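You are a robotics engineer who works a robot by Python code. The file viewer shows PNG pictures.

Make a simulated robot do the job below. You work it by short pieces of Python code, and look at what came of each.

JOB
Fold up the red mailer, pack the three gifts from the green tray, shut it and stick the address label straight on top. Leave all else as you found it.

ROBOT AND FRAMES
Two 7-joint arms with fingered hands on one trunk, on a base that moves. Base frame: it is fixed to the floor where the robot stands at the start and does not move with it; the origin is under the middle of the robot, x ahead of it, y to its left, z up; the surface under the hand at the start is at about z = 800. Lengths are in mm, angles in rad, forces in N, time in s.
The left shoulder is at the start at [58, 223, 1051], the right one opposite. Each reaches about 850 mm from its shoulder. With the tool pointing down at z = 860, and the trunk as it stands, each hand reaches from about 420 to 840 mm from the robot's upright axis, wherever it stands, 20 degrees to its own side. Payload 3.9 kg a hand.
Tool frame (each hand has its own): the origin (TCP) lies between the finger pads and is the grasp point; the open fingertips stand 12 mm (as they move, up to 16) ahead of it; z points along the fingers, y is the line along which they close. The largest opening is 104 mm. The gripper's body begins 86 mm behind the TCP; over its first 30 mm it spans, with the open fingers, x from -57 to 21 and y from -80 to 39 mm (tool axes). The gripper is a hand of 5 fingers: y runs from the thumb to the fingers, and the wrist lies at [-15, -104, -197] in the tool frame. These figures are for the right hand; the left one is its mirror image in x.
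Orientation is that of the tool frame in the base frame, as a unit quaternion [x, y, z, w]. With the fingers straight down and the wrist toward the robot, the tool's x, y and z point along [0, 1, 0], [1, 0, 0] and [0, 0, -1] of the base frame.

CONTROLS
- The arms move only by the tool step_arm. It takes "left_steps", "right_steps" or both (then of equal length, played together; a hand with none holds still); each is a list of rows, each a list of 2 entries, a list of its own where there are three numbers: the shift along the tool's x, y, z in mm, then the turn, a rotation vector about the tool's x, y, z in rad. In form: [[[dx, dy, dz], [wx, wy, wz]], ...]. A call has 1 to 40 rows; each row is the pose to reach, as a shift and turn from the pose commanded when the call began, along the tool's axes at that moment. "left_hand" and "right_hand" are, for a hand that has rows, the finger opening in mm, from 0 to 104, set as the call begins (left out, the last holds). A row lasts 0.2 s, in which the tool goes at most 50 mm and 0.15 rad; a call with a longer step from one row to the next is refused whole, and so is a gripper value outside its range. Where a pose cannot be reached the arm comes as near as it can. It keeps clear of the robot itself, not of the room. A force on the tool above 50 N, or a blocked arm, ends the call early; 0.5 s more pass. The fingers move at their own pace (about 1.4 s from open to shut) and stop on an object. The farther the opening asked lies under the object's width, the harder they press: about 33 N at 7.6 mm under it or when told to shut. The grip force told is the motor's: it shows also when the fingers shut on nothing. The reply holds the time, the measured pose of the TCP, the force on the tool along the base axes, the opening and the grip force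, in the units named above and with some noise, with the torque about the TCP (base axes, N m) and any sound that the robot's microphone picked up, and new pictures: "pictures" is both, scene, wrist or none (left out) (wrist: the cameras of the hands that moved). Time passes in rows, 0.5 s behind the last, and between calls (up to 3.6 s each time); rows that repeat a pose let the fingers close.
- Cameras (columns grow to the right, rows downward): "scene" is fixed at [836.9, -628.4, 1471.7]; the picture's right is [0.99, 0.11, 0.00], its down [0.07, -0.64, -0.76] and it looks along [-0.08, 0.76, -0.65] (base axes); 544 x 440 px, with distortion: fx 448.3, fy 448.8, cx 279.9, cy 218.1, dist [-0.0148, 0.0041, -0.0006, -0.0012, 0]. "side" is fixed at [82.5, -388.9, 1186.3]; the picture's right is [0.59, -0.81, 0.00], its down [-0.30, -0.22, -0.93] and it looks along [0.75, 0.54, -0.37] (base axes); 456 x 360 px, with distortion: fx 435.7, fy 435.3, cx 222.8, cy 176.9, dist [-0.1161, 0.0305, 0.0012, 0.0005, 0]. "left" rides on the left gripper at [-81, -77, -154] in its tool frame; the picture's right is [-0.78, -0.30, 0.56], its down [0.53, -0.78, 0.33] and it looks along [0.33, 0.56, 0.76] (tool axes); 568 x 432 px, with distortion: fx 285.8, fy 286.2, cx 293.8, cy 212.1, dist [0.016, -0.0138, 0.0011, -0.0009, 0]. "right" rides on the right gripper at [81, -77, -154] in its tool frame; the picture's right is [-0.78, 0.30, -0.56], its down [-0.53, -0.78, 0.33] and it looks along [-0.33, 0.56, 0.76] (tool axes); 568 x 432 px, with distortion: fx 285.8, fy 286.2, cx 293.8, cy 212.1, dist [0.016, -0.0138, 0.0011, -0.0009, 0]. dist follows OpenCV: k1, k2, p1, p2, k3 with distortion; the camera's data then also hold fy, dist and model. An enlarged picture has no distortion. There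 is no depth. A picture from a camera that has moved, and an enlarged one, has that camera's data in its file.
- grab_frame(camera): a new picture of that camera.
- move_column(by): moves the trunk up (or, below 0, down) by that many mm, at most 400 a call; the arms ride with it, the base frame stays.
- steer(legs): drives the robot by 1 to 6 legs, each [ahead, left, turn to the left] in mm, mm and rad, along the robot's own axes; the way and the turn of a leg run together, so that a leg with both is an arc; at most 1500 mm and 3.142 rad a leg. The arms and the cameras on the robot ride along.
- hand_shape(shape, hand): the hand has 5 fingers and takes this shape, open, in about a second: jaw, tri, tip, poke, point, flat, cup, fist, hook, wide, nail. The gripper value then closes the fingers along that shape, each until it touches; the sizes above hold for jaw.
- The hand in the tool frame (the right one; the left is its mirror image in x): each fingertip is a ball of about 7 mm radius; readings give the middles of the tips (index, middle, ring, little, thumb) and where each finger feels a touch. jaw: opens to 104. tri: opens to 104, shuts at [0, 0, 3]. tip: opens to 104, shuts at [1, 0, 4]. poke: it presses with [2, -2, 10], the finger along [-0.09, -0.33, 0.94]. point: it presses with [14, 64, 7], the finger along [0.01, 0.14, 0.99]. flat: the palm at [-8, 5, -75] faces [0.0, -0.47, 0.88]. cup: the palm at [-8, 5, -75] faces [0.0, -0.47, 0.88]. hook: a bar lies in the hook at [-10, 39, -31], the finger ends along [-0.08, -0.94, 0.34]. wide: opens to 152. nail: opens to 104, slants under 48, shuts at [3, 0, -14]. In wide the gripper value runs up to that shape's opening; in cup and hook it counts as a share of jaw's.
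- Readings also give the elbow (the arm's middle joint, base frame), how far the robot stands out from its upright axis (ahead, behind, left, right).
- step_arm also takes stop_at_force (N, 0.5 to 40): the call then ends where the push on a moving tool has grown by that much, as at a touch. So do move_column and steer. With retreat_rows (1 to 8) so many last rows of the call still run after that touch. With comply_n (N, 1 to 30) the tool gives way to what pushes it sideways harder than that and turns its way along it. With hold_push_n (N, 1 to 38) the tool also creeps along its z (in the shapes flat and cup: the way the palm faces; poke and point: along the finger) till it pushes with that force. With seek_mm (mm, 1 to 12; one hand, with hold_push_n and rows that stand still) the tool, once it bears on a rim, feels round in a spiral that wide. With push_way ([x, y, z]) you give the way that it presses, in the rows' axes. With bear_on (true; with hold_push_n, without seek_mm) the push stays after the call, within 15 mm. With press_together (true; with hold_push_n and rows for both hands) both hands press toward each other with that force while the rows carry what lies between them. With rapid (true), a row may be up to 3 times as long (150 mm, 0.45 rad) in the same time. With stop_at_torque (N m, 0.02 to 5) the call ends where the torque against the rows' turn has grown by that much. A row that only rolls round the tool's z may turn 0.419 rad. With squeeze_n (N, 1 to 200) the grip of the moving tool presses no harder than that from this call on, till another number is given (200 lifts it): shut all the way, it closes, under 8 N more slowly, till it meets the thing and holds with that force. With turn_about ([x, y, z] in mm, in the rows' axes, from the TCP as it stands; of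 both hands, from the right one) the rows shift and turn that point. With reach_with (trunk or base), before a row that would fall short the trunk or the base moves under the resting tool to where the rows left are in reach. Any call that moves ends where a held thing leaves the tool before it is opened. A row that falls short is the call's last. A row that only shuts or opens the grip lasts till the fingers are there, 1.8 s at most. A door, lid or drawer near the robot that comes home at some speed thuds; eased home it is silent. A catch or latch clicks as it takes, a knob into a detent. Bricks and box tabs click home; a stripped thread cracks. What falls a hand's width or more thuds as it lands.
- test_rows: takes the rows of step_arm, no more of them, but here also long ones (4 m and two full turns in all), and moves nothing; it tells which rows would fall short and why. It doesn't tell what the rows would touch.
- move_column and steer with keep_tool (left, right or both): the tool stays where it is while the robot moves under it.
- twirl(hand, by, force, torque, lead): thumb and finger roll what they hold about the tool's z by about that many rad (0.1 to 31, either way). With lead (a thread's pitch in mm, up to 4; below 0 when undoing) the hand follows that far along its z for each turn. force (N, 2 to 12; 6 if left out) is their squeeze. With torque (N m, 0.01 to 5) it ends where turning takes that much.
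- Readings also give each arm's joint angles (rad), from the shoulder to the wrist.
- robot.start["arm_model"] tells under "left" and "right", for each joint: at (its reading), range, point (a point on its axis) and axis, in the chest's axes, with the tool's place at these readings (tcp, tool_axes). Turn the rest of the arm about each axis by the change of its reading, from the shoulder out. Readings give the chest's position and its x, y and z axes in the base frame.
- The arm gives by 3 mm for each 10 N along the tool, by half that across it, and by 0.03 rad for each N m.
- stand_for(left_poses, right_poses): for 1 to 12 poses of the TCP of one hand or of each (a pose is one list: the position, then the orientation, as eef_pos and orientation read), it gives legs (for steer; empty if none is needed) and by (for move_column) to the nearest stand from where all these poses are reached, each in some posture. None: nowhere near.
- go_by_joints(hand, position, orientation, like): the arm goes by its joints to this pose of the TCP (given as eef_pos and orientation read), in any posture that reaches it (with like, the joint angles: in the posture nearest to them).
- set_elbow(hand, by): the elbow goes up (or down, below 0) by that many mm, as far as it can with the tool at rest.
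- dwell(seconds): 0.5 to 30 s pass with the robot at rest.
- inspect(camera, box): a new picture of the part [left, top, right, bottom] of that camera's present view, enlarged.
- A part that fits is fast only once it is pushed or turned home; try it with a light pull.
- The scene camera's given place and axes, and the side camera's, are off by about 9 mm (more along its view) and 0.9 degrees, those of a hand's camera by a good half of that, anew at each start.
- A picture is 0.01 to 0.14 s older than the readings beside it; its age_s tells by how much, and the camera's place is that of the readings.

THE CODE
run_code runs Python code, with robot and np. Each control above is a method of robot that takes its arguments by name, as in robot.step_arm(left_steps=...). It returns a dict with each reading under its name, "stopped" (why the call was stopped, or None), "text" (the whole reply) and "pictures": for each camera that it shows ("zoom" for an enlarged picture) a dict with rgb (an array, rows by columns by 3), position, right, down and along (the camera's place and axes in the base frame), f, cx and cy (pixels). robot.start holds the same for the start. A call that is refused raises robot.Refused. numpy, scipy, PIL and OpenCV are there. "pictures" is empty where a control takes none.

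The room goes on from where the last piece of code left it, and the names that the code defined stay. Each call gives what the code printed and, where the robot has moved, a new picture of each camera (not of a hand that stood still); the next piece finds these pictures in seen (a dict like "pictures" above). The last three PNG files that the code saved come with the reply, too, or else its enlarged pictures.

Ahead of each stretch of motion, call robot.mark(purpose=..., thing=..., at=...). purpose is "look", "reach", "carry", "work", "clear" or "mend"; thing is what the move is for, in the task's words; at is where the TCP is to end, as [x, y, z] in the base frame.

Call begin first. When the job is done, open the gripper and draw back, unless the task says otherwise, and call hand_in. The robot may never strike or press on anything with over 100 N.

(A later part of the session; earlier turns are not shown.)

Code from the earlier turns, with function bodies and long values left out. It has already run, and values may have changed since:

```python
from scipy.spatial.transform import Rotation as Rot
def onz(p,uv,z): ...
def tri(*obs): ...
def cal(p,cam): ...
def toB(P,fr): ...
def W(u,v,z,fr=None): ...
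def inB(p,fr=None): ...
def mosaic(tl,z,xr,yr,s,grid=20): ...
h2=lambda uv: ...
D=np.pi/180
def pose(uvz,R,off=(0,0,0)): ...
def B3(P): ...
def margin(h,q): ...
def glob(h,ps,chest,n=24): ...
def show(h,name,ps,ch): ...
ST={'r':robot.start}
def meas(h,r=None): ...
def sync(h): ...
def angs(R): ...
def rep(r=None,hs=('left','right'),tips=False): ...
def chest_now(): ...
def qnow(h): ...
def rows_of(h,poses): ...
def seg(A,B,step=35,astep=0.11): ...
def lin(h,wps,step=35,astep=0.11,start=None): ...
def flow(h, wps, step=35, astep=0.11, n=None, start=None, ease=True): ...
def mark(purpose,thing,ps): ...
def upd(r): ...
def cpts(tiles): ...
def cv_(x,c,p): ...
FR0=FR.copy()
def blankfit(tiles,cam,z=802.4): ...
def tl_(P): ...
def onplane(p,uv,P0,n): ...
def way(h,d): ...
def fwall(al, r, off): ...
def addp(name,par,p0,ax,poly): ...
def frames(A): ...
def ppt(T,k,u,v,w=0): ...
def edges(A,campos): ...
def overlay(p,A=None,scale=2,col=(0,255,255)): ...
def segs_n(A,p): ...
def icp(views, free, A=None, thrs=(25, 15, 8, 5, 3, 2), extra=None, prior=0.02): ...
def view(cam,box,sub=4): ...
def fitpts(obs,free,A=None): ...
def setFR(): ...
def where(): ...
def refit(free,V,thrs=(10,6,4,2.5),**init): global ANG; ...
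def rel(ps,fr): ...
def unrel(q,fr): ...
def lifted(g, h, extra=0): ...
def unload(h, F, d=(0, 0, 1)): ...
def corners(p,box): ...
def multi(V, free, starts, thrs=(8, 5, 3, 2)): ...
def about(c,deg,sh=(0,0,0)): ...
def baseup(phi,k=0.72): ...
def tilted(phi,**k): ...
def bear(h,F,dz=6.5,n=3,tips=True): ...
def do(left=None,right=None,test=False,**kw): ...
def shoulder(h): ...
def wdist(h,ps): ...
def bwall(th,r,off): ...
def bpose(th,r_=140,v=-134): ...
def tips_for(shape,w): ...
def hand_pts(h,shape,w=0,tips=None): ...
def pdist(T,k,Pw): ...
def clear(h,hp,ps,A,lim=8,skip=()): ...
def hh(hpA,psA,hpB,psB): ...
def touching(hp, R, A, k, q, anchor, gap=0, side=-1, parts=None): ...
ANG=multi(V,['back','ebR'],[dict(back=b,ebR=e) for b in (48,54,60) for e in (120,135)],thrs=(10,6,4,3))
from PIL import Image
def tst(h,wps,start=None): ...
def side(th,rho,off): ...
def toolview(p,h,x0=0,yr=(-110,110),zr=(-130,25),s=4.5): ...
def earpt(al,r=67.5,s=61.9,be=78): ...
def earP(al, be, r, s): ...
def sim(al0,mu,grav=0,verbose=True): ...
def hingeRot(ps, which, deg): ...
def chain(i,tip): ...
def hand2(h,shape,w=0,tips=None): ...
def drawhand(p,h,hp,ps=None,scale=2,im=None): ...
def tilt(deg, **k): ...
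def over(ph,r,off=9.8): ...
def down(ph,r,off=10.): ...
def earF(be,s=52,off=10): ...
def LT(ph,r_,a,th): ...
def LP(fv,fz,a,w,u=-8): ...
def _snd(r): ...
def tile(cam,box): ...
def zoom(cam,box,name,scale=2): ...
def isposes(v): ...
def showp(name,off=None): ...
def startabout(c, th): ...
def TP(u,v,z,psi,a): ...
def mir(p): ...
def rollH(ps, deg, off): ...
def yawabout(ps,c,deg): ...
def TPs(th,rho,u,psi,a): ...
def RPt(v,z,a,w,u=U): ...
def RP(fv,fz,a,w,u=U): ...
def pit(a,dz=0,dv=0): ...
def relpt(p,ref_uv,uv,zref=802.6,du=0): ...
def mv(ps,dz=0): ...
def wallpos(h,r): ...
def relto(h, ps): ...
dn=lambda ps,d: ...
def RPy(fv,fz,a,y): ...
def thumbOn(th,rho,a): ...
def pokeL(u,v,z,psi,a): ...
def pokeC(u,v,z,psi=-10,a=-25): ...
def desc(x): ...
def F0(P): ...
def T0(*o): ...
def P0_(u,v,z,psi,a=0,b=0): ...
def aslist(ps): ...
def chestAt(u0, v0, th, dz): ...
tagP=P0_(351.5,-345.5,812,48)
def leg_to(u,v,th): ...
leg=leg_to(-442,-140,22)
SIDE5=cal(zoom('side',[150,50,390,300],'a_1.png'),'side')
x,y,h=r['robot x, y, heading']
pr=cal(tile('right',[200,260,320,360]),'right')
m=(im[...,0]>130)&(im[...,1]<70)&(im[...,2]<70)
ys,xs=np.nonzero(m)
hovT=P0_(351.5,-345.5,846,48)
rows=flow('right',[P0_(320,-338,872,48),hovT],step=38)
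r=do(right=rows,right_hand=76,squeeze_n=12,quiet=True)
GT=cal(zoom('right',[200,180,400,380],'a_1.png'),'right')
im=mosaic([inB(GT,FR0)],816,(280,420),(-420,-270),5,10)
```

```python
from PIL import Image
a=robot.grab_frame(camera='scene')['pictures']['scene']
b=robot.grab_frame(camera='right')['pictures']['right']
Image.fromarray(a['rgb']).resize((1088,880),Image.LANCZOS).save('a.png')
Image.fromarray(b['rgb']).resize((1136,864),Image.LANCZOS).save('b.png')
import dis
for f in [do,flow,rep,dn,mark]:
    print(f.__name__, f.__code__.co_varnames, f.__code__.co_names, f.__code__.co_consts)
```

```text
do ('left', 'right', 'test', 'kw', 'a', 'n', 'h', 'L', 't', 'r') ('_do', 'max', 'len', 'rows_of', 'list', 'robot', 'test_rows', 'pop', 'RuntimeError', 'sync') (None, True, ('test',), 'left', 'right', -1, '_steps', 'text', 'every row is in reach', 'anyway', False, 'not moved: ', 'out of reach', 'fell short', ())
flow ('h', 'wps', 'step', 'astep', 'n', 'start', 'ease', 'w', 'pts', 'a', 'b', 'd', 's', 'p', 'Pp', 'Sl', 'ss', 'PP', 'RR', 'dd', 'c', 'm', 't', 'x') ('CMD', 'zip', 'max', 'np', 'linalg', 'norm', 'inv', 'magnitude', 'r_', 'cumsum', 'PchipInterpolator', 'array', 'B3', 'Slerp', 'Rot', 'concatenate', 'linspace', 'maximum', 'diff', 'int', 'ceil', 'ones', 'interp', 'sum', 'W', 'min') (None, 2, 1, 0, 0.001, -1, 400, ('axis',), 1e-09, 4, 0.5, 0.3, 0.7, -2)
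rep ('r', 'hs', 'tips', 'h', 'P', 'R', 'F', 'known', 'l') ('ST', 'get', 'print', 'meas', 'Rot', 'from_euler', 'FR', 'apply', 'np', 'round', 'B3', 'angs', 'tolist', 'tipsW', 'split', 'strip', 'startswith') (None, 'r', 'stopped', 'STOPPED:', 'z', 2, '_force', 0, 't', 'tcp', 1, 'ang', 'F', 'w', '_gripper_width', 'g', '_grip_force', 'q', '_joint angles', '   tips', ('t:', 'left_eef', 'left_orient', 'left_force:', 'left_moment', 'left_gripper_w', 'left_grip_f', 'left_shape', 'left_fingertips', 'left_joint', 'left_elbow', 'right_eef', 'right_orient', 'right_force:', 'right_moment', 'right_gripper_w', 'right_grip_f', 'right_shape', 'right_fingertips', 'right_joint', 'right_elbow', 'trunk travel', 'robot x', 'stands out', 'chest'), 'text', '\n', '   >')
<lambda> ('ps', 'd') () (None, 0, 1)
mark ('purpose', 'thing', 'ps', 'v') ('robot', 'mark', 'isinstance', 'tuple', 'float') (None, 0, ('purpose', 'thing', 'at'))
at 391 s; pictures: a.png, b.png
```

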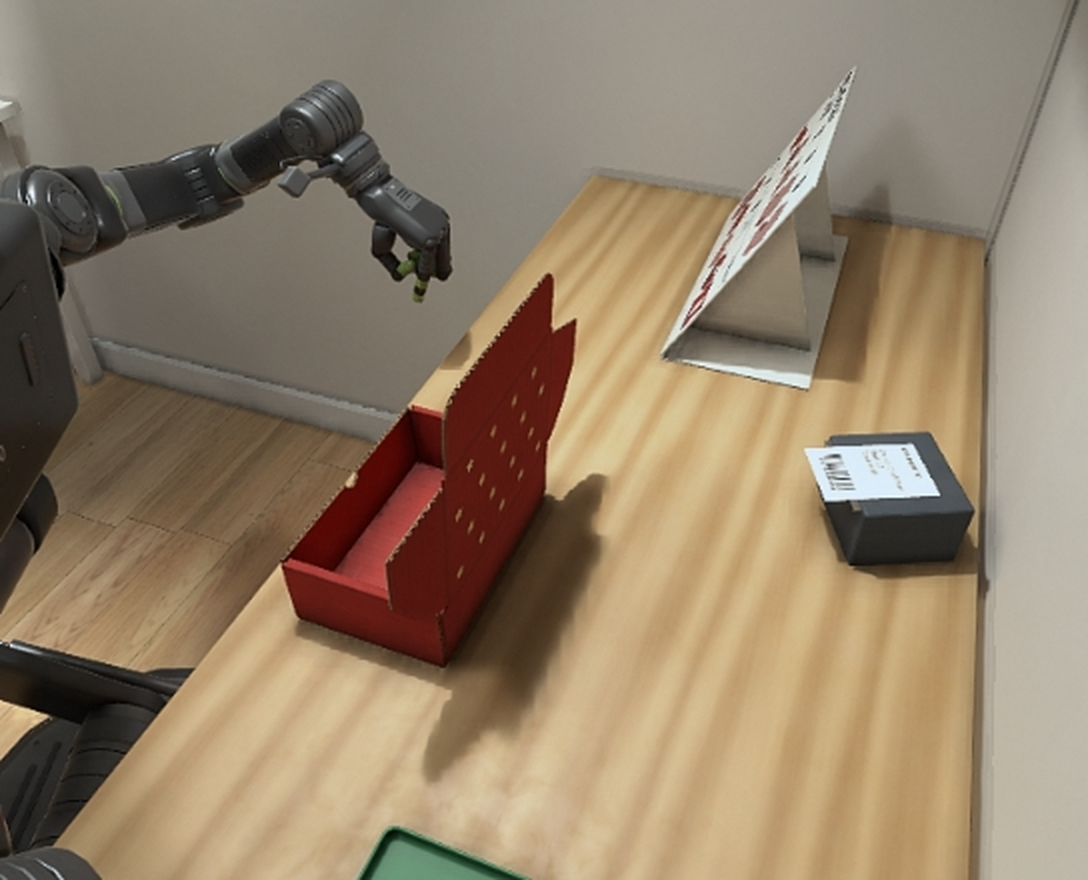

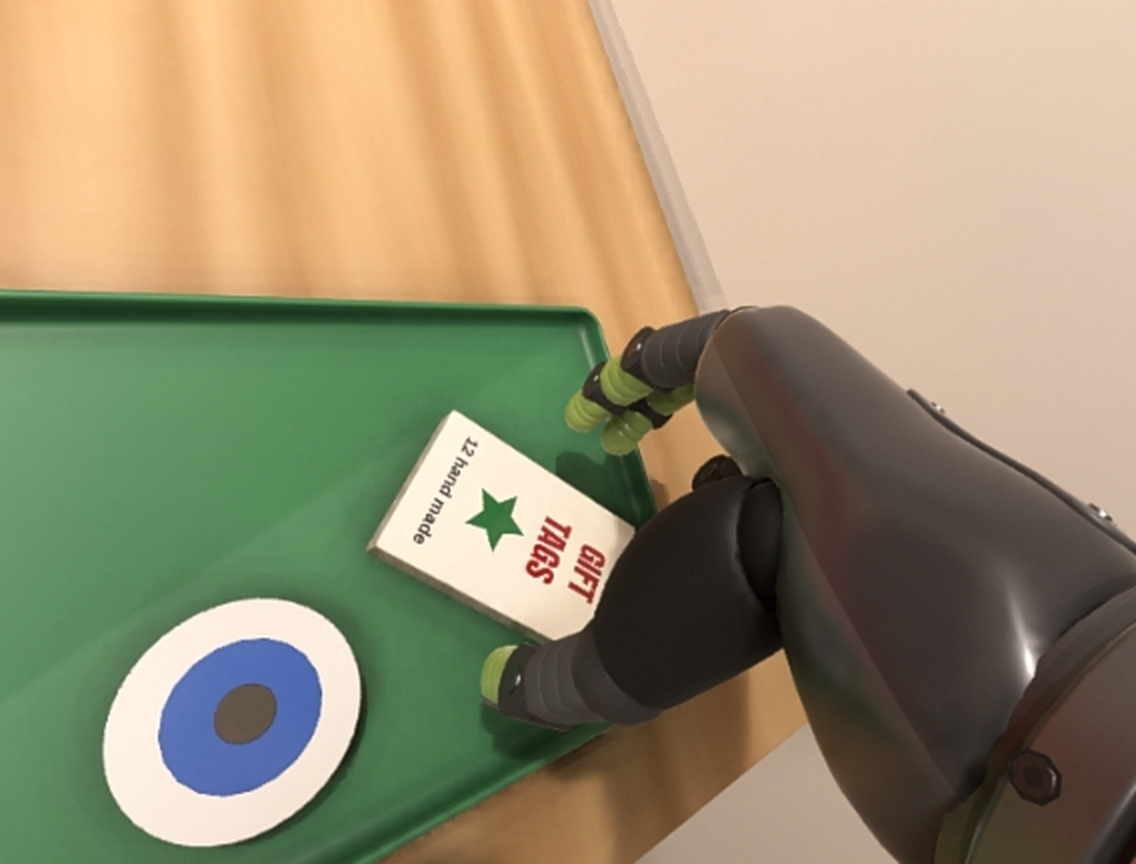

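```python
G=P0_(352,-345,816.5,48)
mark('reach','gift tags box',G)
r=do(right=flow('right',[G],step=10),stop_at_force=6)
rep(hs=('right',),tips=True)
```

```text
r t 392.5 tcp [ 362.9 -362.4  816.7] ang [49.2 -0.1 -0.1] F [ 0.2  0.3 -0.2] w 77.2 g 0.0 q [1.33, 0.79, -0.57, 0.72, 1.28, -1.29, -0.76]
   > right joints allow a turn about the tool's z of: [2.269, -0.175]
r t 392.5 tcp [ 362.9 -362.4  816.7] ang [49.2 -0.1 -0.1] F [ 0.2  0.3 -0.2] w 77.2 g 0.0 q [1.33, 0.79, -0.57, 0.72, 1.28, -1.29, -0.76]
   tips [[386.0, -323.3, 812.3], [399.6, -333.8, 813.4], [376.7, -383.9, 872.4], [384.3, -392.0, 878.8], [332.5, -396.8, 814.4]]
   > right joints allow a turn about the tool's z of: [2.269, -0.175]
at 393 s; pictures: scene, right, side
```

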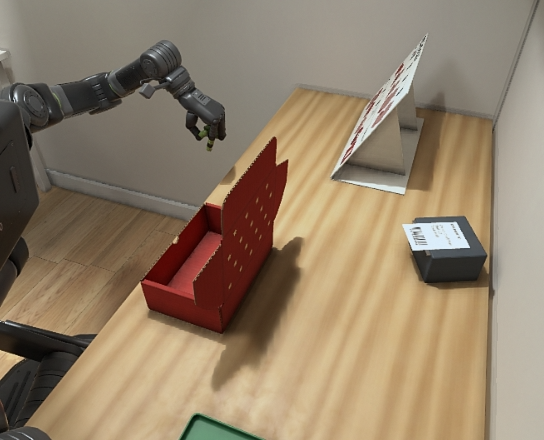

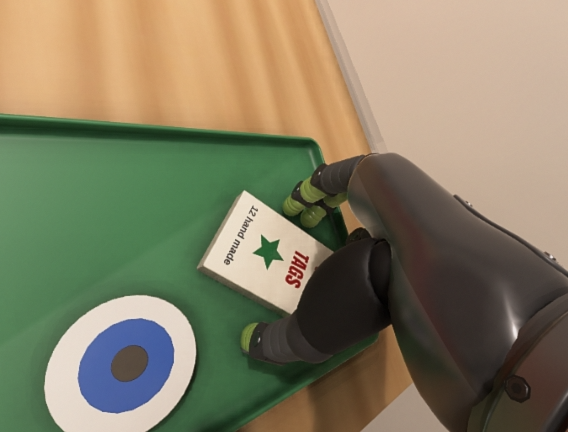

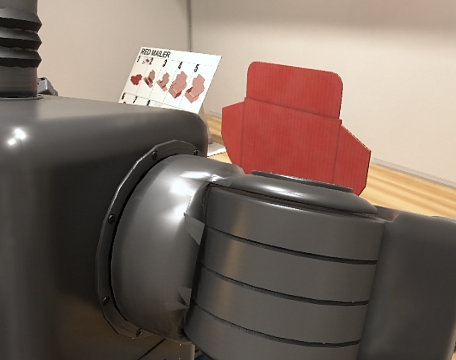

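```python
G=P0_(352,-345,815.6,48)
mark('reach','gift tags box',G)
r=do(right=[G]*3,right_hand=42,squeeze_n=12)
rep(hs=('right',),tips=True)
print(r['text'])
```

```text
r t 394.4 tcp [ 361.5 -362.2  816.1] ang [49.2 -0.1 -0.1] F [ 0.  -0.5 -0.6] w 49.4 g 11.6 q [1.33, 0.79, -0.57, 0.72, 1.28, -1.28, -0.76]
   > left_mean force: [-0.03, -0.03, 0.11]
   > right_mean force: [-0.09, -0.03, 0.19]
   > right_touch: [[9.0, 26.7, 4.9], [-8.6, 25.9, 3.8], -, -, [-0.1, -28.8, 3.2]]
   > right joints allow a turn about the tool's z of: [2.269, -0.175]
r t 394.4 tcp [ 361.5 -362.2  816.1] ang [49.2 -0.1 -0.1] F [ 0.  -0.5 -0.6] w 49.4 g 11.6 q [1.33, 0.79, -0.57, 0.72, 1.28, -1.28, -0.76]
   tips [[376.0, -333.9, 811.9], [389.2, -345.2, 811.9], [375.4, -383.8, 880.0], [384.5, -391.6, 885.8], [339.6, -388.3, 813.1]]
   > left_mean force: [-0.03, -0.03, 0.11]
   > right_mean force: [-0.09, -0.03, 0.19]
   > right_touch: [[9.0, 26.7, 4.9], [-8.6, 25.9, 3.8], -, -, [-0.1, -28.8, 3.2]]
   > right joints allow a turn about the tool's z of: [2.269, -0.175]
t: 394.4
left_eef_pos: [570.6, 298.6, 897.6]
left_orientation: [0.782, 0.623, 0.003, -0.002]
left_force: [-0.5, 0.2, -0.4]
left_mean force: [-0.03, -0.03, 0.11]
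left_moment: [0.04, -0.03, 0.03]
left_gripper_width: 0.0
left_grip_force: 0.0
left_shape: poke
left_fingertips: [[-1.9, 0.2, 3.1], [9.1, -4.5, -46.7], [25.4, -6.2, -55.9], [36.8, -8.6, -60.7], [-5.7, -3.6, -40.6]]
left_joint angles: [0.553, 1.203, -0.007, 2.197, 1.307, -1.47, 0.284]
left_elbow: [234.8, 459.4, 950.1]
right_eef_pos: [894.6, -482.0, 816.1]
right_orientation: [0.477, 0.879, 0.0, 0.001]
right_force: [-0.1, -0.5, -0.6]
right_mean force: [-0.09, -0.03, 0.19]
right_moment: [0.0, 0.02, 0.04]
right_gripper_width: 49.4
right_grip_force: 11.6
right_shape: tri
right_fingertips: [[7.5, 30.9, 4.2], [-9.8, 31.0, 4.2], [-24.7, -7.2, -63.9], [-36.7, -7.2, -69.6], [-0.4, -34.0, 3.0]]
right_touch: [[9.0, 26.7, 4.9], [-8.6, 25.9, 3.8], -, -, [-0.1, -28.8, 3.2]]
right_joint angles: [1.328, 0.789, -0.571, 0.719, 1.283, -1.285, -0.763]
right_elbow: [520.8, -488.4, 971.3]
right joints allow a turn about the tool's z of: [2.269, -0.175]
trunk travel left (down, up): [-174.0, 218.0]
robot x, y, heading: [182.8, -82.1, 0.123]
stands out: [722.0, 424.0, 607.0, 605.0]
chest position: [203.6, -79.1, 1054.3]
chest axes: [[0.9773, 0.1264, -0.1701], [-0.1282, 0.9917, 0.0002], [0.1687, 0.0217, 0.9854]]
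at 394 s; pictures: scene, right, side
```

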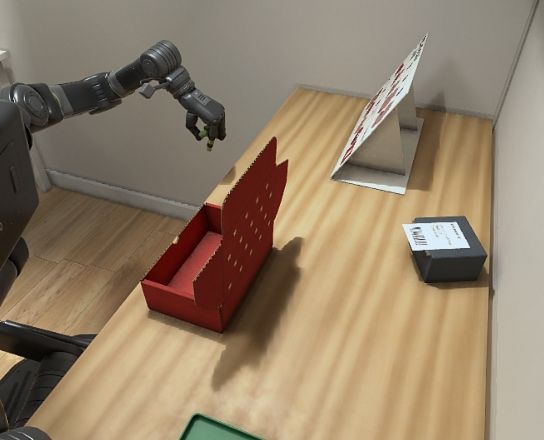

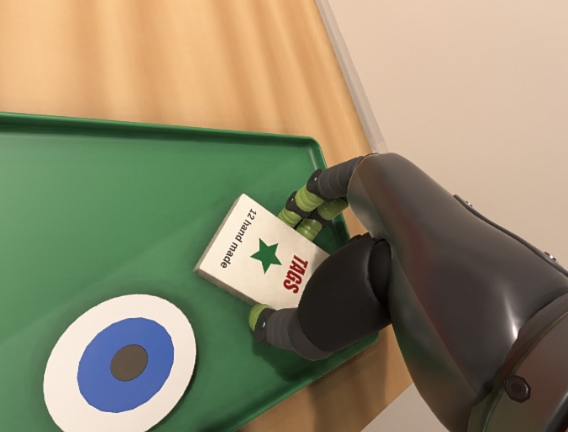

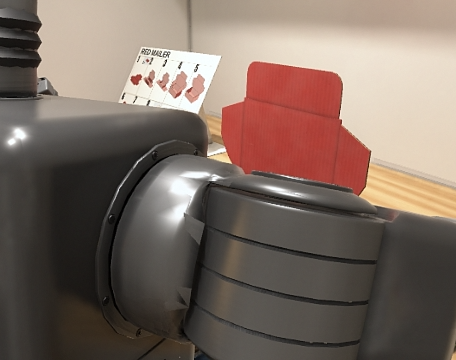

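```python
p=cal(seen['right'],'right')
P,R=meas('right')
for uv in [(244,193),(195,266)]:
    X=onz(p,uv,816); print(np.round(R.inv().apply(X-P),1), np.round(F0(X),1))
hp=hand2('right','tri',50)
wp=[P0_(350,-343,850,48), P0_(250,-300,905,55), pose((20,-190,925),(75,0)), pose((0,-70,915),(88,0)), pose((0,-52,870),(90,0)), pose((0,-52,815.5),(90,0))]
path=flow('right',wp,step=38)
print(len(path))
def giftpts(ps,hx=47,hy=29):
    return np.array([ps[0]+ps[1].apply([x,y,z]) for x in np.linspace(-hx,hx,9) for y in np.linspace(-hy,hy,7) for z in (0,12)])
gp=np.array([[x,y,z] for x in np.linspace(-47,47,9) for y in np.linspace(-28,28,7) for z in (0,12)])
print(type(hp), np.shape(hp) if not isinstance(hp,(tuple,dict)) else hp.__class__)
for ps in path:
    print(np.round(B3(ps[0]),0), clear('right',hp,ps,ANG,lim=15), round(wdist('right',ps)))
print(do(right=path,test=True))
```

```text
[42.8 26.1  0. ] [ 335.7 -297.   816. ]
[ 47.1 -29.2  -0. ] [ 295.4 -335.2  816. ]
20
<class 'tuple'> <class 'tuple'>
[ 363. -362.  834.] [] 605
[ 352. -356.  866.] [] 596
[ 324. -345.  885.] [] 570
[ 292. -332.  897.] [] 541
[ 259. -319.  905.] [] 511
[ 226. -305.  910.] [] 482
[ 193. -293.  914.] [] 452
[ 159. -280.  917.] [] 422
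[ 125. -267.  919.] [] 393
[  93. -252.  922.] [] 365
[  61. -234.  923.] ['dustR-index 2(233,-187,out)'] 339
[  34. -211.  925.] ['dustR-middle 1(231,-167,in)'] 320
[  17. -180.  925.] ['dustR-little -4(268,-177,in)'] 316
[   9. -145.  924.] ['dustR-palm 8(289,-148,in)'] 324
[   3. -109.  921.] [] 338
[  0. -73. 916.] [] 357
[ -0. -55. 887.] [] 366
[ -0. -52. 852.] [] 367
[ -0. -52. 826.] ['base-middle 12(8,-19,in)', 'table-middle 15'] 368
[ -0. -52. 815.] ['base-middle 2(8,-19,in)', 'dustR-wrist 12(284,-169,in)', 'strR-thumbbase 15(-7,-233,out)', 'innR-thumbbase 15(-7,-200,out)', 'table-middle 4'] 368
20 rows: every row is in reach
right fingertips at the last pose, as now bent (base frame): [[634.0, -51.0, 812.0], [650.0, -56.0, 812.0], [655.0, -97.0, 880.0], [667.0, -100.0, 885.0], [624.0, -116.0, 813.0]]
{'stopped': None, 'text': 'every row is in reach\nright fingertips at the last pose, as now bent (base frame): [[634.0, -51.0, 812.0], [650.0, -56.0, 812.0], [655.0, -97.0, 880.0], [667.0, -100.0, 885.0], [624.0, -116.0, 813.0]]', 'every row is in reach': '', 'right fingertips at the last pose, as now bent (base frame)': [[634.0, -51.0, 812.0], [650.0, -56.0, 812.0], [655.0, -97.0, 880.0], [667.0, -100.0, 885.0], [624.0, -116.0, 813.0]], 'pictures': {}}
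at 394 s; pictures: scene, side
```

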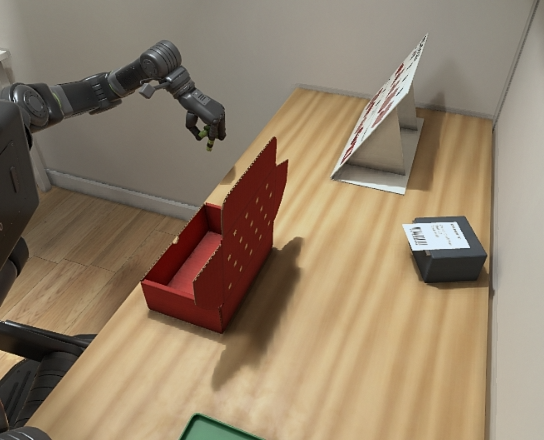

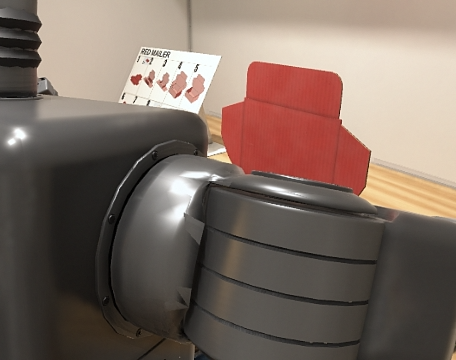

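```python
wp=[P0_(350,-343,850,48), P0_(240,-310,903,53), pose((60,-270,918),(66,0)), pose((-22,-180,920),(78,0)), pose((-14,-75,912),(84,0)), pose((-9,-55,868),(85,0)), pose((-9,-55,822),(85,0))]
path=flow('right',wp,step=38)
print(len(path))
for ps in path:
    g=np.array([B3(ps[0]+ps[1].apply(q)) for q in gp])
    print(np.round(B3(ps[0]),0), clear('right',hp,ps,ANG,lim=20), round(wdist('right',ps)), np.round(g.min(0)),np.round(g.max(0)))
print(do(right=path,test=True)['text'][:60])
```

```text
21
[ 363. -362.  833.] [] 605 [ 309. -413.  821.] [ 417. -310.  833.]
[ 352. -357.  866.] [] 595 [ 298. -408.  854.] [ 406. -305.  866.]
[ 322. -349.  883.] [] 567 [ 268. -400.  871.] [ 376. -297.  883.]
[ 289. -340.  895.] [] 537 [ 235. -391.  883.] [ 344. -289.  895.]
[ 256. -331.  902.] [] 505 [ 201. -381.  890.] [ 310. -281.  902.]
[ 222. -322.  907.] [] 474 [ 167. -371.  895.] [ 276. -272.  907.]
[ 187. -313.  910.] [] 443 [ 133. -362.  898.] [ 242. -265.  910.]
[ 153. -304.  913.] [] 412 [  98. -352.  901.] [ 208. -257.  913.]
[ 119. -294.  915.] [] 382 [  64. -341.  903.] [ 173. -248.  915.]
[  85. -282.  917.] [] 352 [  31. -328.  905.] [ 140. -237.  917.]
[  54. -266.  918.] [] 325 [  -1. -310.  906.] [ 108. -222.  918.]
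[  24. -246.  919.] ['dustR-middle 20(226,-204,in)'] 302 [ -30. -288.  907.] [  78. -204.  919.]
[  -2. -222.  920.] [] 284 [ -55. -262.  908.] [  51. -181.  920.]
[ -20. -192.  920.] [] 277 [ -72. -230.  908.] [  32. -153.  920.]
[ -21. -156.  920.] [] 291 [ -73. -192.  908.] [  30. -120.  920.]
[ -19. -121.  918.] [] 309 [ -70. -155.  906.] [ 32. -86. 918.]
[-15. -85. 914.] [] 331 [ -65. -119.  902.] [ 35. -52. 914.]
[-11. -61. 892.] ['strR-thumb 15(-13,-223,out)', 'innR-thumb 15(-13,-189,out)'] 347 [-60. -93. 880.] [ 39. -28. 892.]
[ -9. -55. 858.] ['efR-thumb 20(-136,-185,in)', 'strR-thumb 17(-14,-229,out)', 'innR-thumb 17(-14,-205,out)'] 350 [-58. -87. 846.] [ 40. -23. 858.]
[ -9. -55. 833.] ['base-middle 19(2,-23,in)', 'efR-thumb 20(-136,-182,in)', 'strR-thumb 16(-17,-230,out)', 'innR-thumb 16(-17,-200,out)'] 350 [-58. -87. 821.] [ 40. -23. 833.]
[ -9. -55. 822.] ['base-middle 8(2,-23,in)', 'efR-thumbbase 19(-154,-180,in)', 'strR-thumbbase 14(-19,-231,out)', 'innR-thumbbase 14(-19,-194,out)', 'table-middle 11'] 351 [-58. -87. 810.] [ 40. -23. 822.]
21 rows: every row is in reach
right fingertips at the last pose, as now bent (base frame): [[627.0, -52.0, 818.0], [643.0, -58.0, 818.0], [644.0, -99.0, 886.0], [656.0, -104.0, 891.0], [611.0, -115.0, 819.0]]
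every row is in reach
right fingertips at the last pose, as
at 394 s; pictures: scene, side
```

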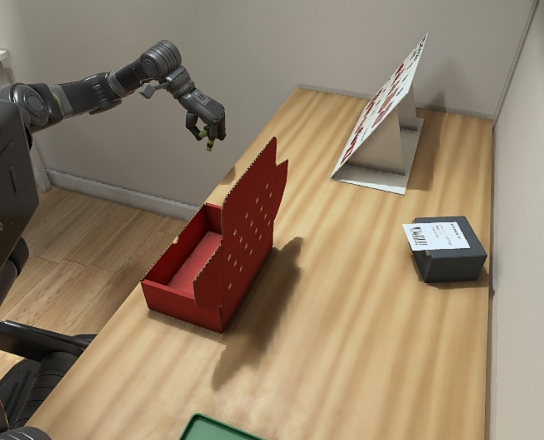

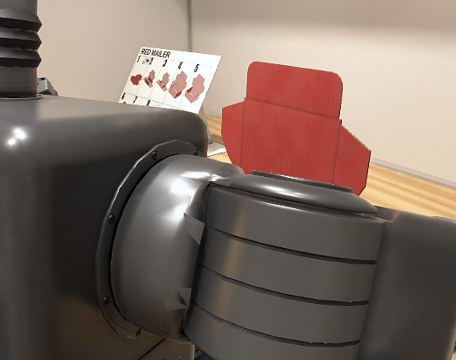

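```python
wp=[P0_(350,-343,850,48), P0_(240,-310,903,53), pose((60,-270,918),(66,0)), pose((-22,-180,920),(78,0)), pose((-14,-75,914),(84,0)), pose((-8,-54,880),(85,0))]
path=flow('right',wp,step=38)
mark('carry','gift tags box',pose((-8,-54,815),(85,0)))
r=do(right=path)
rep(hs=('right',),tips=True)
```

```text
r t 398.7 tcp [-10.2 -51.8 878.4] ang [85.1  0.   0.2] F [ 0.4  0.4 -0.6] w 49.1 g 12.4 q [1.21, 0.61, -0.83, 2.09, 1.25, -1.48, 0.16]
   > right_touch: [[7.9, 27.5, 4.4], [-8.8, 25.9, 3.7], -, -, [-0.8, -28.7, 3.5]]
   > right joints allow a turn about the tool's z of: [2.618, -3.316]
r t 398.7 tcp [-10.2 -51.8 878.4] ang [85.1  0.   0.2] F [ 0.4  0.4 -0.6] w 49.1 g 12.4 q [1.21, 0.61, -0.83, 2.09, 1.25, -1.48, 0.16]
   tips [[-15.1, -20.4, 874.2], [2.2, -21.8, 874.1], [14.6, -57.9, 944.4], [26.7, -60.1, 948.2], [-12.0, -85.9, 875.2]]
   > right_touch: [[7.9, 27.5, 4.4], [-8.8, 25.9, 3.7], -, -, [-0.8, -28.7, 3.5]]
   > right joints allow a turn about the tool's z of: [2.618, -3.316]
at 399 s; pictures: scene, right, side
```

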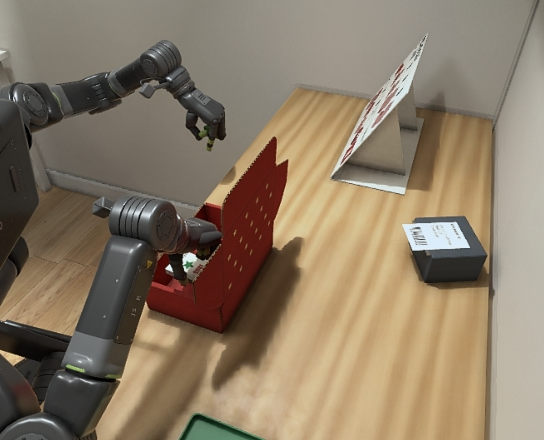

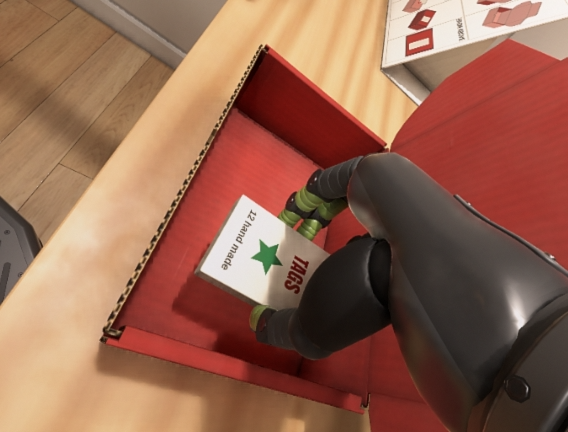

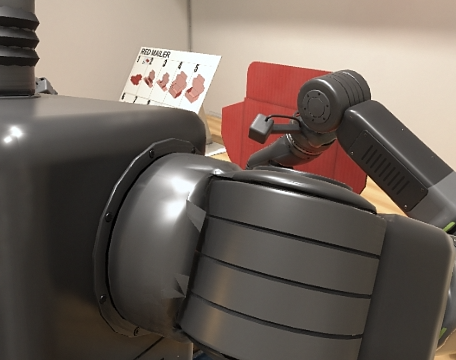

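```python
RIGHT6=view('right',[60,20,470,432])
im=overlay(RIGHT6)
print(type(im))
try:
    im.save('a.png')
except Exception as e:
    Image.fromarray(im).save('a.png')
print(RIGHT6.keys(), RIGHT6['rgb'].shape)
```

```text
Traceback (most recent call last):
  File "code203", line 2, in <module>
    im=overlay(RIGHT6)
  File "code31", line 38, in overlay
    im=cv2.resize(p['rgb'],None,fx=scale,fy=scale,interpolation=cv2.INTER_CUBIC)
                  ~^^^^^^^
TypeError: tuple indices must be integers or slices, not str
at 399 s; pictures: 881_zoom.png
```

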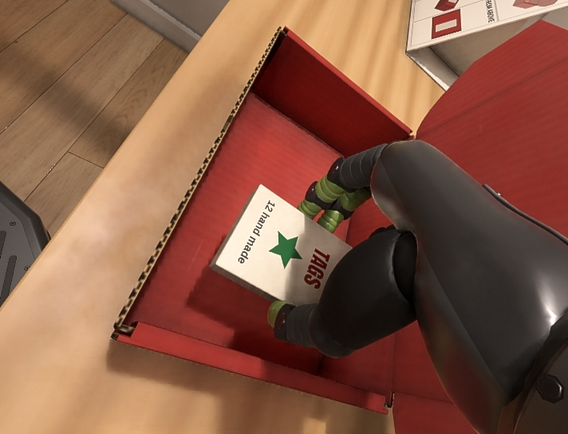

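```python
print([type(x) for x in RIGHT6], type(SIDE5))
p=RIGHT6[0]
im=overlay(p)
print(type(im))
(im if hasattr(im,'save') else Image.fromarray(im)).save('a.png')
RZ1=cal(robot.inspect(camera='right',box=[80,290,180,366])['pictures']['zoom'],'right')
RZ2=cal(robot.inspect(camera='right',box=[215,30,315,106])['pictures']['zoom'],'right')
RZ3=cal(robot.inspect(camera='right',box=[310,356,410,432])['pictures']['zoom'],'right')
RZ4=cal(robot.inspect(camera='right',box=[335,105,435,181])['pictures']['zoom'],'right')
ims=[overlay(z,scale=1) for z in (RZ1,RZ2,RZ3,RZ4)]
ims=[np.array(i) for i in ims]
Image.fromarray(np.vstack([np.hstack(ims[:2]),np.hstack(ims[2:])])).save('b.png')
ims=[z['rgb'] for z in (RZ1,RZ2,RZ3,RZ4)]
Image.fromarray(np.vstack([np.hstack(ims[:2]),np.hstack(ims[2:])])).save('c.png')
print(ims[0].shape)
```

```text
[<class 'dict'>, <class 'numpy.ndarray'>] <class 'dict'>
<class 'numpy.ndarray'>
(434, 568, 3)
at 399 s; pictures: a.png, b.png, c.png
```

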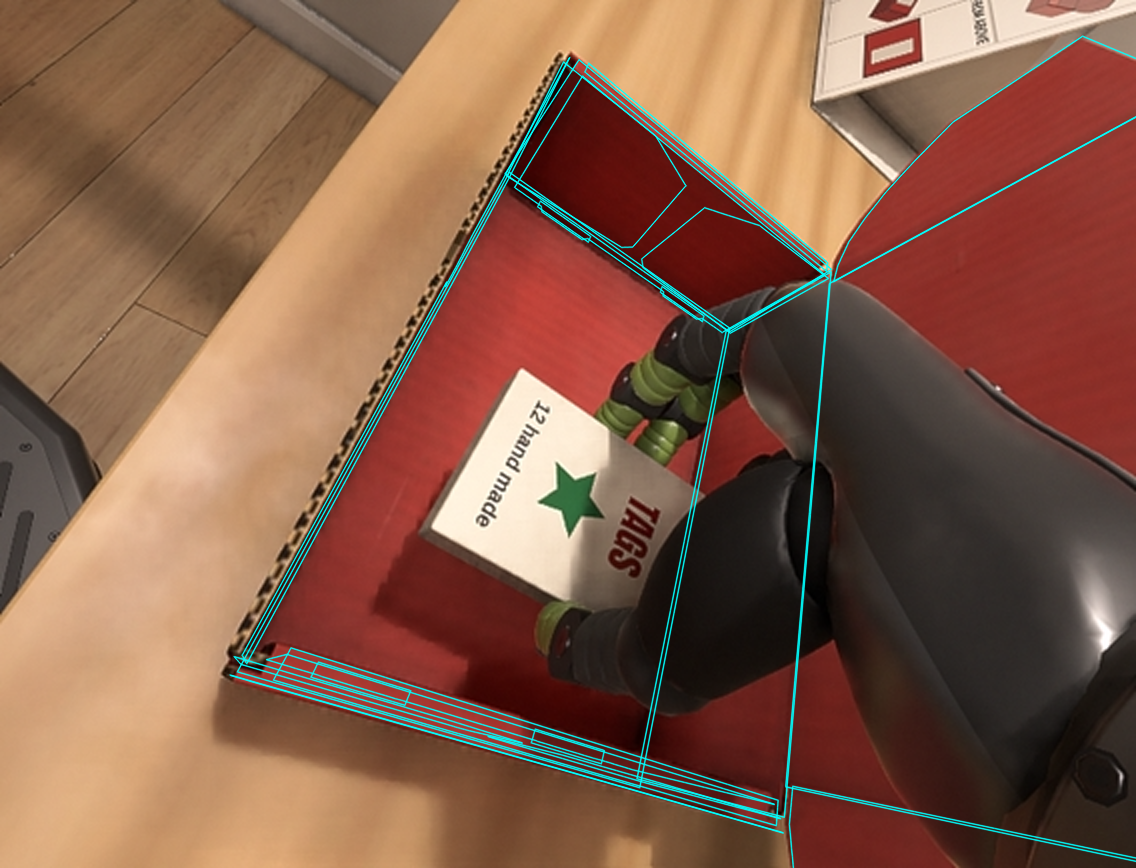

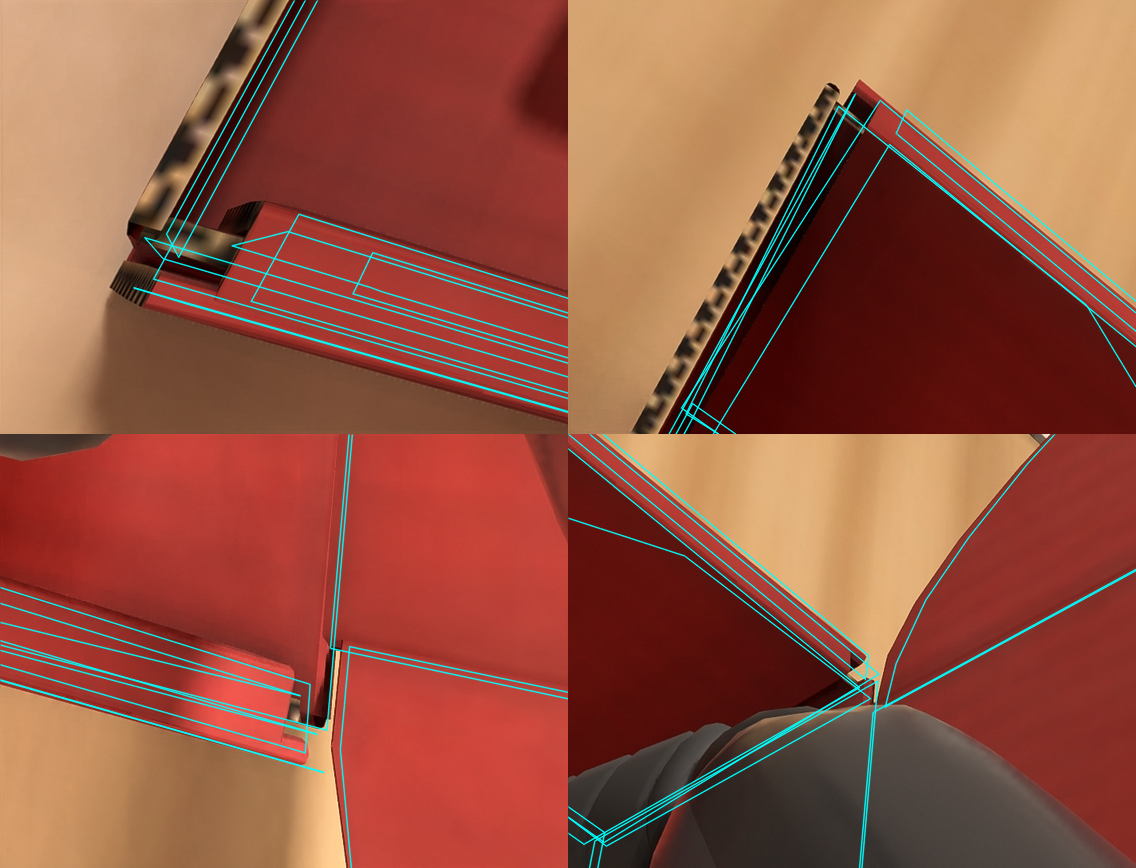

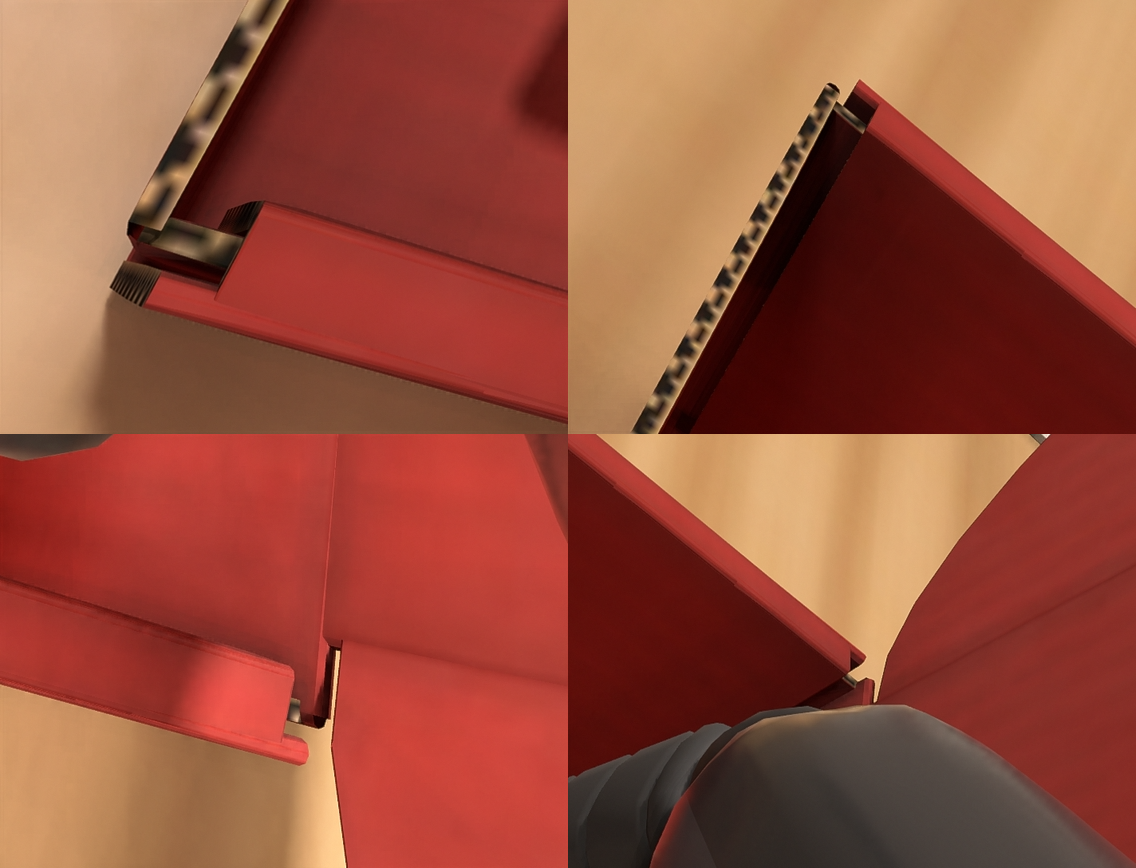

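```python
r=do(right=flow('right',[pose((-8,-53,821),(85,0))],step=24))
r=do(right=flow('right',[pose((-8,-53,812.5),(85,0))],n=4,ease=False),stop_at_force=2.5)
rep(hs=('right',),tips=True)
```

```text
r t 400.0 tcp [ -9.6 -51.9 821. ] ang [85.  0.  0.] F [ 0.9 -1.  -0.1] w 48.9 g 11.6 q [1.08, 0.63, -0.88, 2.09, 1.14, -1.38, 0.11]
   > right_touch: [[9.4, 26.8, 3.6], [-9.0, 25.8, 4.6], -, -, [-0.2, -28.5, 3.1]]
   > right joints allow a turn about the tool's z of: [2.443, -3.316]
r t 401.0 tcp [ -8.6 -52.7 813.7] ang [85.  0.  0.] F [-0.  -0.2  2.3] w 48.9 g 11.9 q [1.07, 0.64, -0.89, 2.09, 1.13, -1.37, 0.1]
   > right_touch: [[9.1, 27.8, 6.3], [-8.4, 26.8, 3.1], -, -, [-0.6, -30.4, 3.4]]
   > right joints allow a turn about the tool's z of: [2.443, -3.316]
r t 401.0 tcp [ -8.6 -52.7 813.7] ang [85.  0.  0.] F [-0.  -0.2  2.3] w 48.9 g 11.9 q [1.07, 0.64, -0.89, 2.09, 1.13, -1.37, 0.1]
   tips [[-13.4, -21.3, 809.5], [3.9, -22.7, 809.5], [16.0, -58.9, 879.8], [28.0, -61.1, 883.6], [-11.1, -86.9, 810.6]]
   > right_touch: [[9.1, 27.8, 6.3], [-8.4, 26.8, 3.1], -, -, [-0.6, -30.4, 3.4]]
   > right joints allow a turn about the tool's z of: [2.443, -3.316]
at 401 s; pictures: scene, right, side
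```

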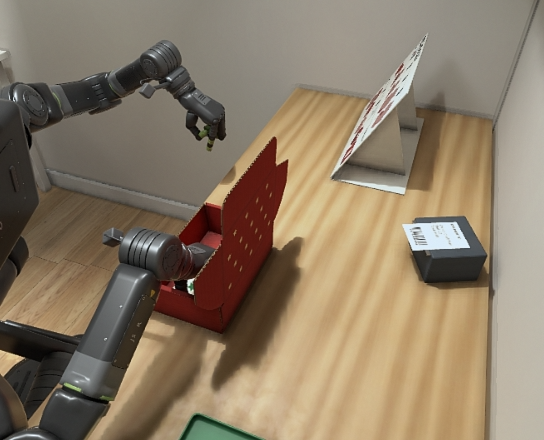

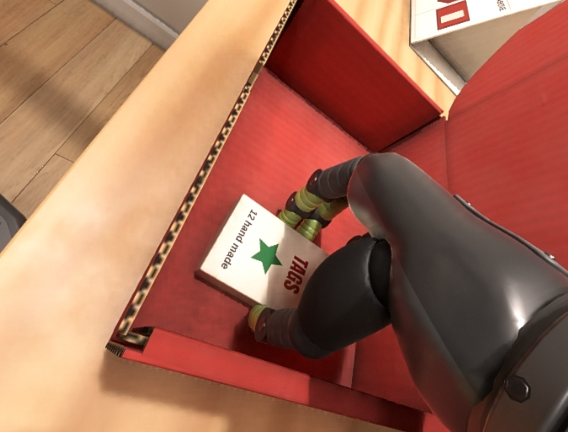

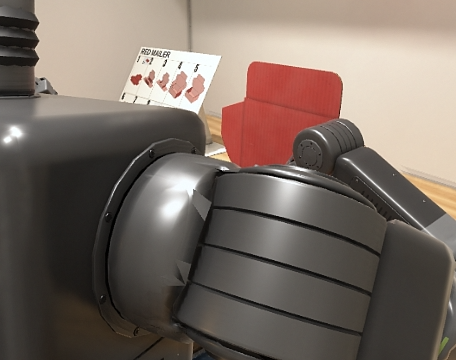

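```python
s0=pose((-8,-52,815),(85,0))
wp=[pose((-8,-51,850),(85,0)),pose((-12,-58,900),(83,0)), pose((-20,-175,915),(68,0)), pose((65,-280,908),(42,0)), P0_(225,-360,872,10), P0_(263,-371,846,3)]
path=flow('right',wp,step=42,astep=0.12,start=s0)
hp=hand2('right','tri',63)
for ps in path:
    c=clear('right',hp,ps,ANG,lim=14)
    print(np.round(B3(ps[0]),0), c, round(wdist('right',ps)))
print(do(right=[s0,s0]+path,test=True)['text'][:60])
```

```text
[ -8. -51. 835.] [] 355
[ -9. -53. 875.] ['strR-thumb 13(-13,-225,out)', 'innR-thumb 13(-13,-206,out)'] 352
[-13. -66. 904.] [] 338
[ -17. -106.  911.] [] 309
[ -19. -145.  914.] [] 284
[ -19. -183.  915.] [] 264
[  -7. -213.  914.] [] 259
[  17. -239.  912.] [] 268
[  45. -264.  910.] [] 284
[  73. -287.  907.] [] 302
[ 105. -311.  903.] [] 325
[ 138. -333.  897.] [] 352
[ 173. -352.  890.] [] 380
[ 208. -369.  881.] [] 410
[ 243. -382.  869.] [] 441
[ 266. -388.  853.] [] 460
[ 275. -390.  846.] [] 469
19 rows: every row is in reach
right fingertips at the last pose, as now bent (base frame): [[835.0, -483.0, 842.0], [832.0, -500.0, 842.0], [794.0, -508.0, 912.0], [790.0, -519.0, 916.0], [770.0, -478.0, 843.0]]
every row is in reach
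right fingertips at the last pose, as
at 401 s; pictures: scene, side
```

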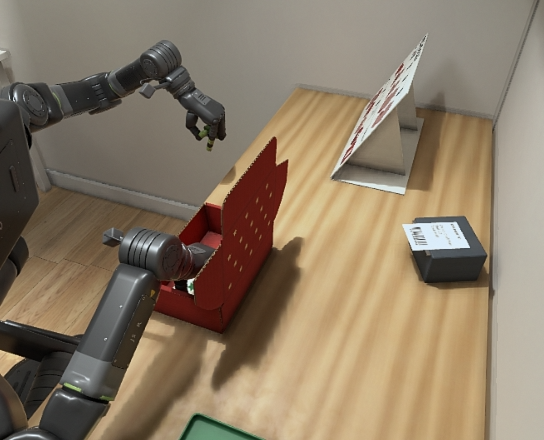

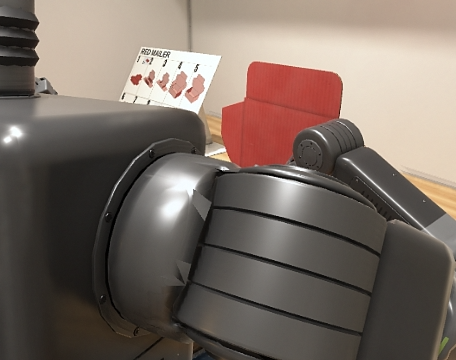

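```python
s0=pose((-8,-51.5,815),(85,0))
wp=[pose((-8,-49,850),(85,0)),pose((-12,-55,905),(83,0)), pose((-18,-175,918),(68,0)), pose((65,-280,908),(42,0)), P0_(225,-360,872,10), P0_(263,-371,846,3)]
path=flow('right',wp,step=42,astep=0.12,start=s0)
mark('clear','gift tags box',wp[1])
r=do(right=[s0,s0,s0]+path[:3],right_hand=68,quiet=True)
mark('reach','ribbon spool',P0_(263,-371,816,3))
r=do(right=path[3:],right_hand=76)
rep(hs=('right',),tips=True)
```

```text
r t 406.9 tcp [ 273.3 -390.9  845.6] ang [4.4 0.  0. ] F [-0.2 -0.4 -0.1] w 77.2 g 0.0 q [0.96, 1.14, -0.54, 1.61, 0.91, -1.33, 0.59]
   > right joints allow a turn about the tool's z of: [2.269, -1.745]
r t 406.9 tcp [ 273.3 -390.9  845.6] ang [4.4 0.  0. ] F [-0.2 -0.4 -0.1] w 77.2 g 0.0 q [0.96, 1.14, -0.54, 1.61, 0.91, -1.33, 0.59]
   tips [[317.2, -378.5, 842.2], [319.1, -396.9, 842.1], [268.7, -416.2, 901.4], [268.5, -427.6, 907.2], [227.2, -394.9, 842.6]]
   > right joints allow a turn about the tool's z of: [2.269, -1.745]
at 407 s; pictures: scene, right, side
```

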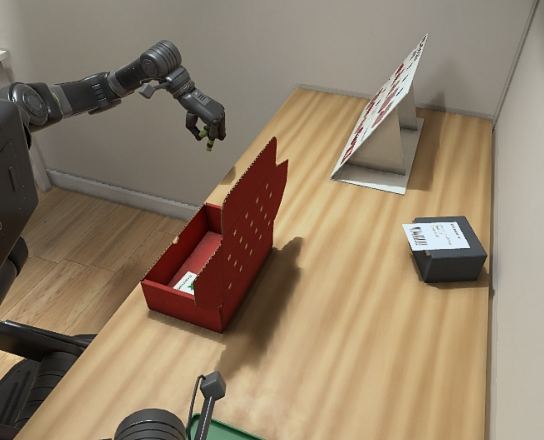

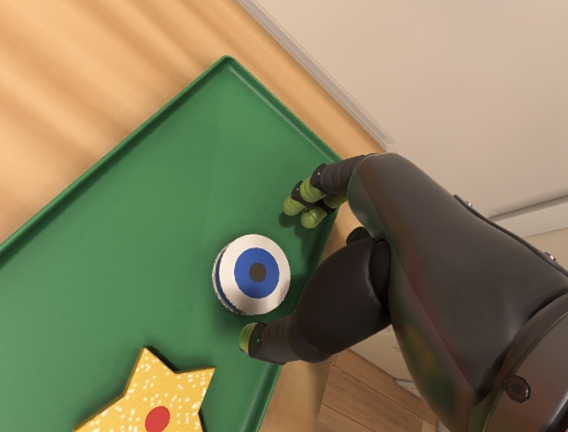

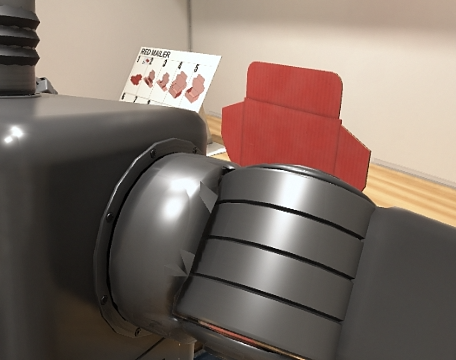

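```python
Z1=cal(robot.inspect(camera='right',box=[180,215,330,329])['pictures']['zoom'],'right')
Z2=cal(robot.inspect(camera='right',box=[60,318,230,432])['pictures']['zoom'],'right')
m=mosaic([inB(Z1,FR0)],817,(215,315),(-420,-320),6,10)
m=np.array(m); Image.fromarray(m).save('a.png')
m2=np.array(mosaic([inB(Z2,FR0)],815,(115,215),(-405,-305),6,10)); Image.fromarray(m2).save('b.png')
Image.fromarray(Z1['rgb']).save('c.png')
```

```text
at 407 s; pictures: a.png, b.png, c.png
```

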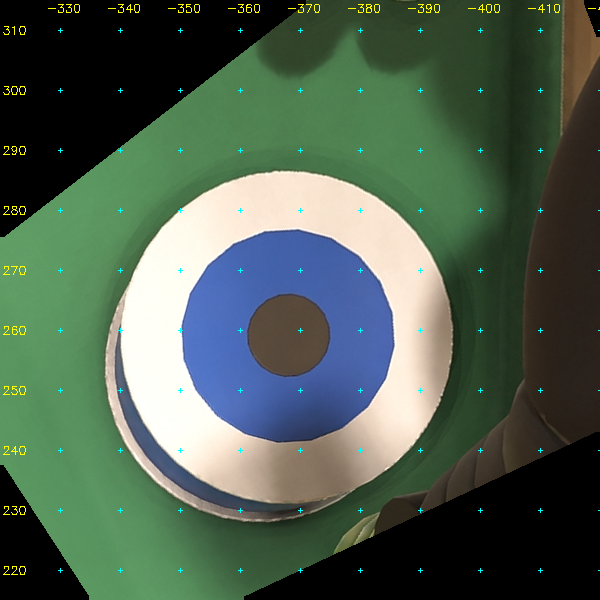

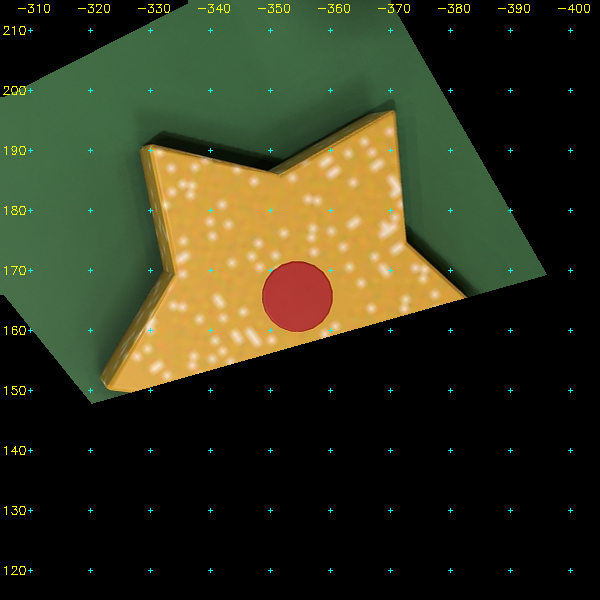

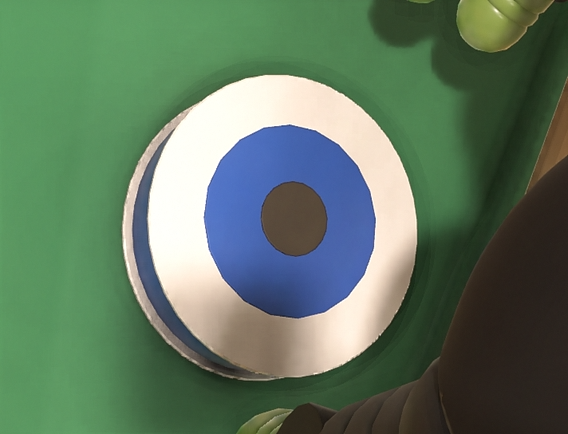

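```python
def blobc(p,uv,rad,fn):
    im=p['rgb'].astype(float); H,Wd=im.shape[:2]
    yy,xx=np.mgrid[:H,:Wd]
    m=fn(im)&((xx-uv[0])**2+(yy-uv[1])**2<rad**2)
    return (xx[m].mean(),yy[m].mean()),m.sum()
pb=cal(b,'right')
isgrey=lambda im:(im[...,2]<im[...,0]+5)&(im.sum(-1)<330)
c1,n1=blobc(pb,(122.5,356.5),24,isgrey); c2,n2=blobc(Z1,(294,218),50,isgrey)
print(c1,n1,c2,n2)
X,res=tri((pb,c1),(Z1,c2)); print(F0(X),res)
print(F0(pb['position']),F0(Z1['position']))
for z in (811,813,815,817): print(z,np.round(F0(onz(pb,c1,z)),1),np.round(F0(onz(Z1,c2,z)),1))
```

```text
(np.float64(122.0108527131783), np.float64(356.51627906976745)) 645 (np.float64(293.66261808367074), np.float64(218.4331983805668)) 3705
[ 260.1 -368.   815.5] [0.6 0.6]
[ 245.7 -350.8 1001.9] [ 184.4 -300.6  998.3]
811 [ 260.8 -368.   811. ] [ 261.6 -370.2  811. ]
813 [ 260.7 -367.8  813. ] [ 260.7 -369.5  813. ]
815 [ 260.5 -367.6  815. ] [ 259.9 -368.7  815. ]
817 [ 260.4 -367.4  817. ] [ 259.1 -368.   817. ]
at 407 s; pictures: none, as the robot has not moved
```

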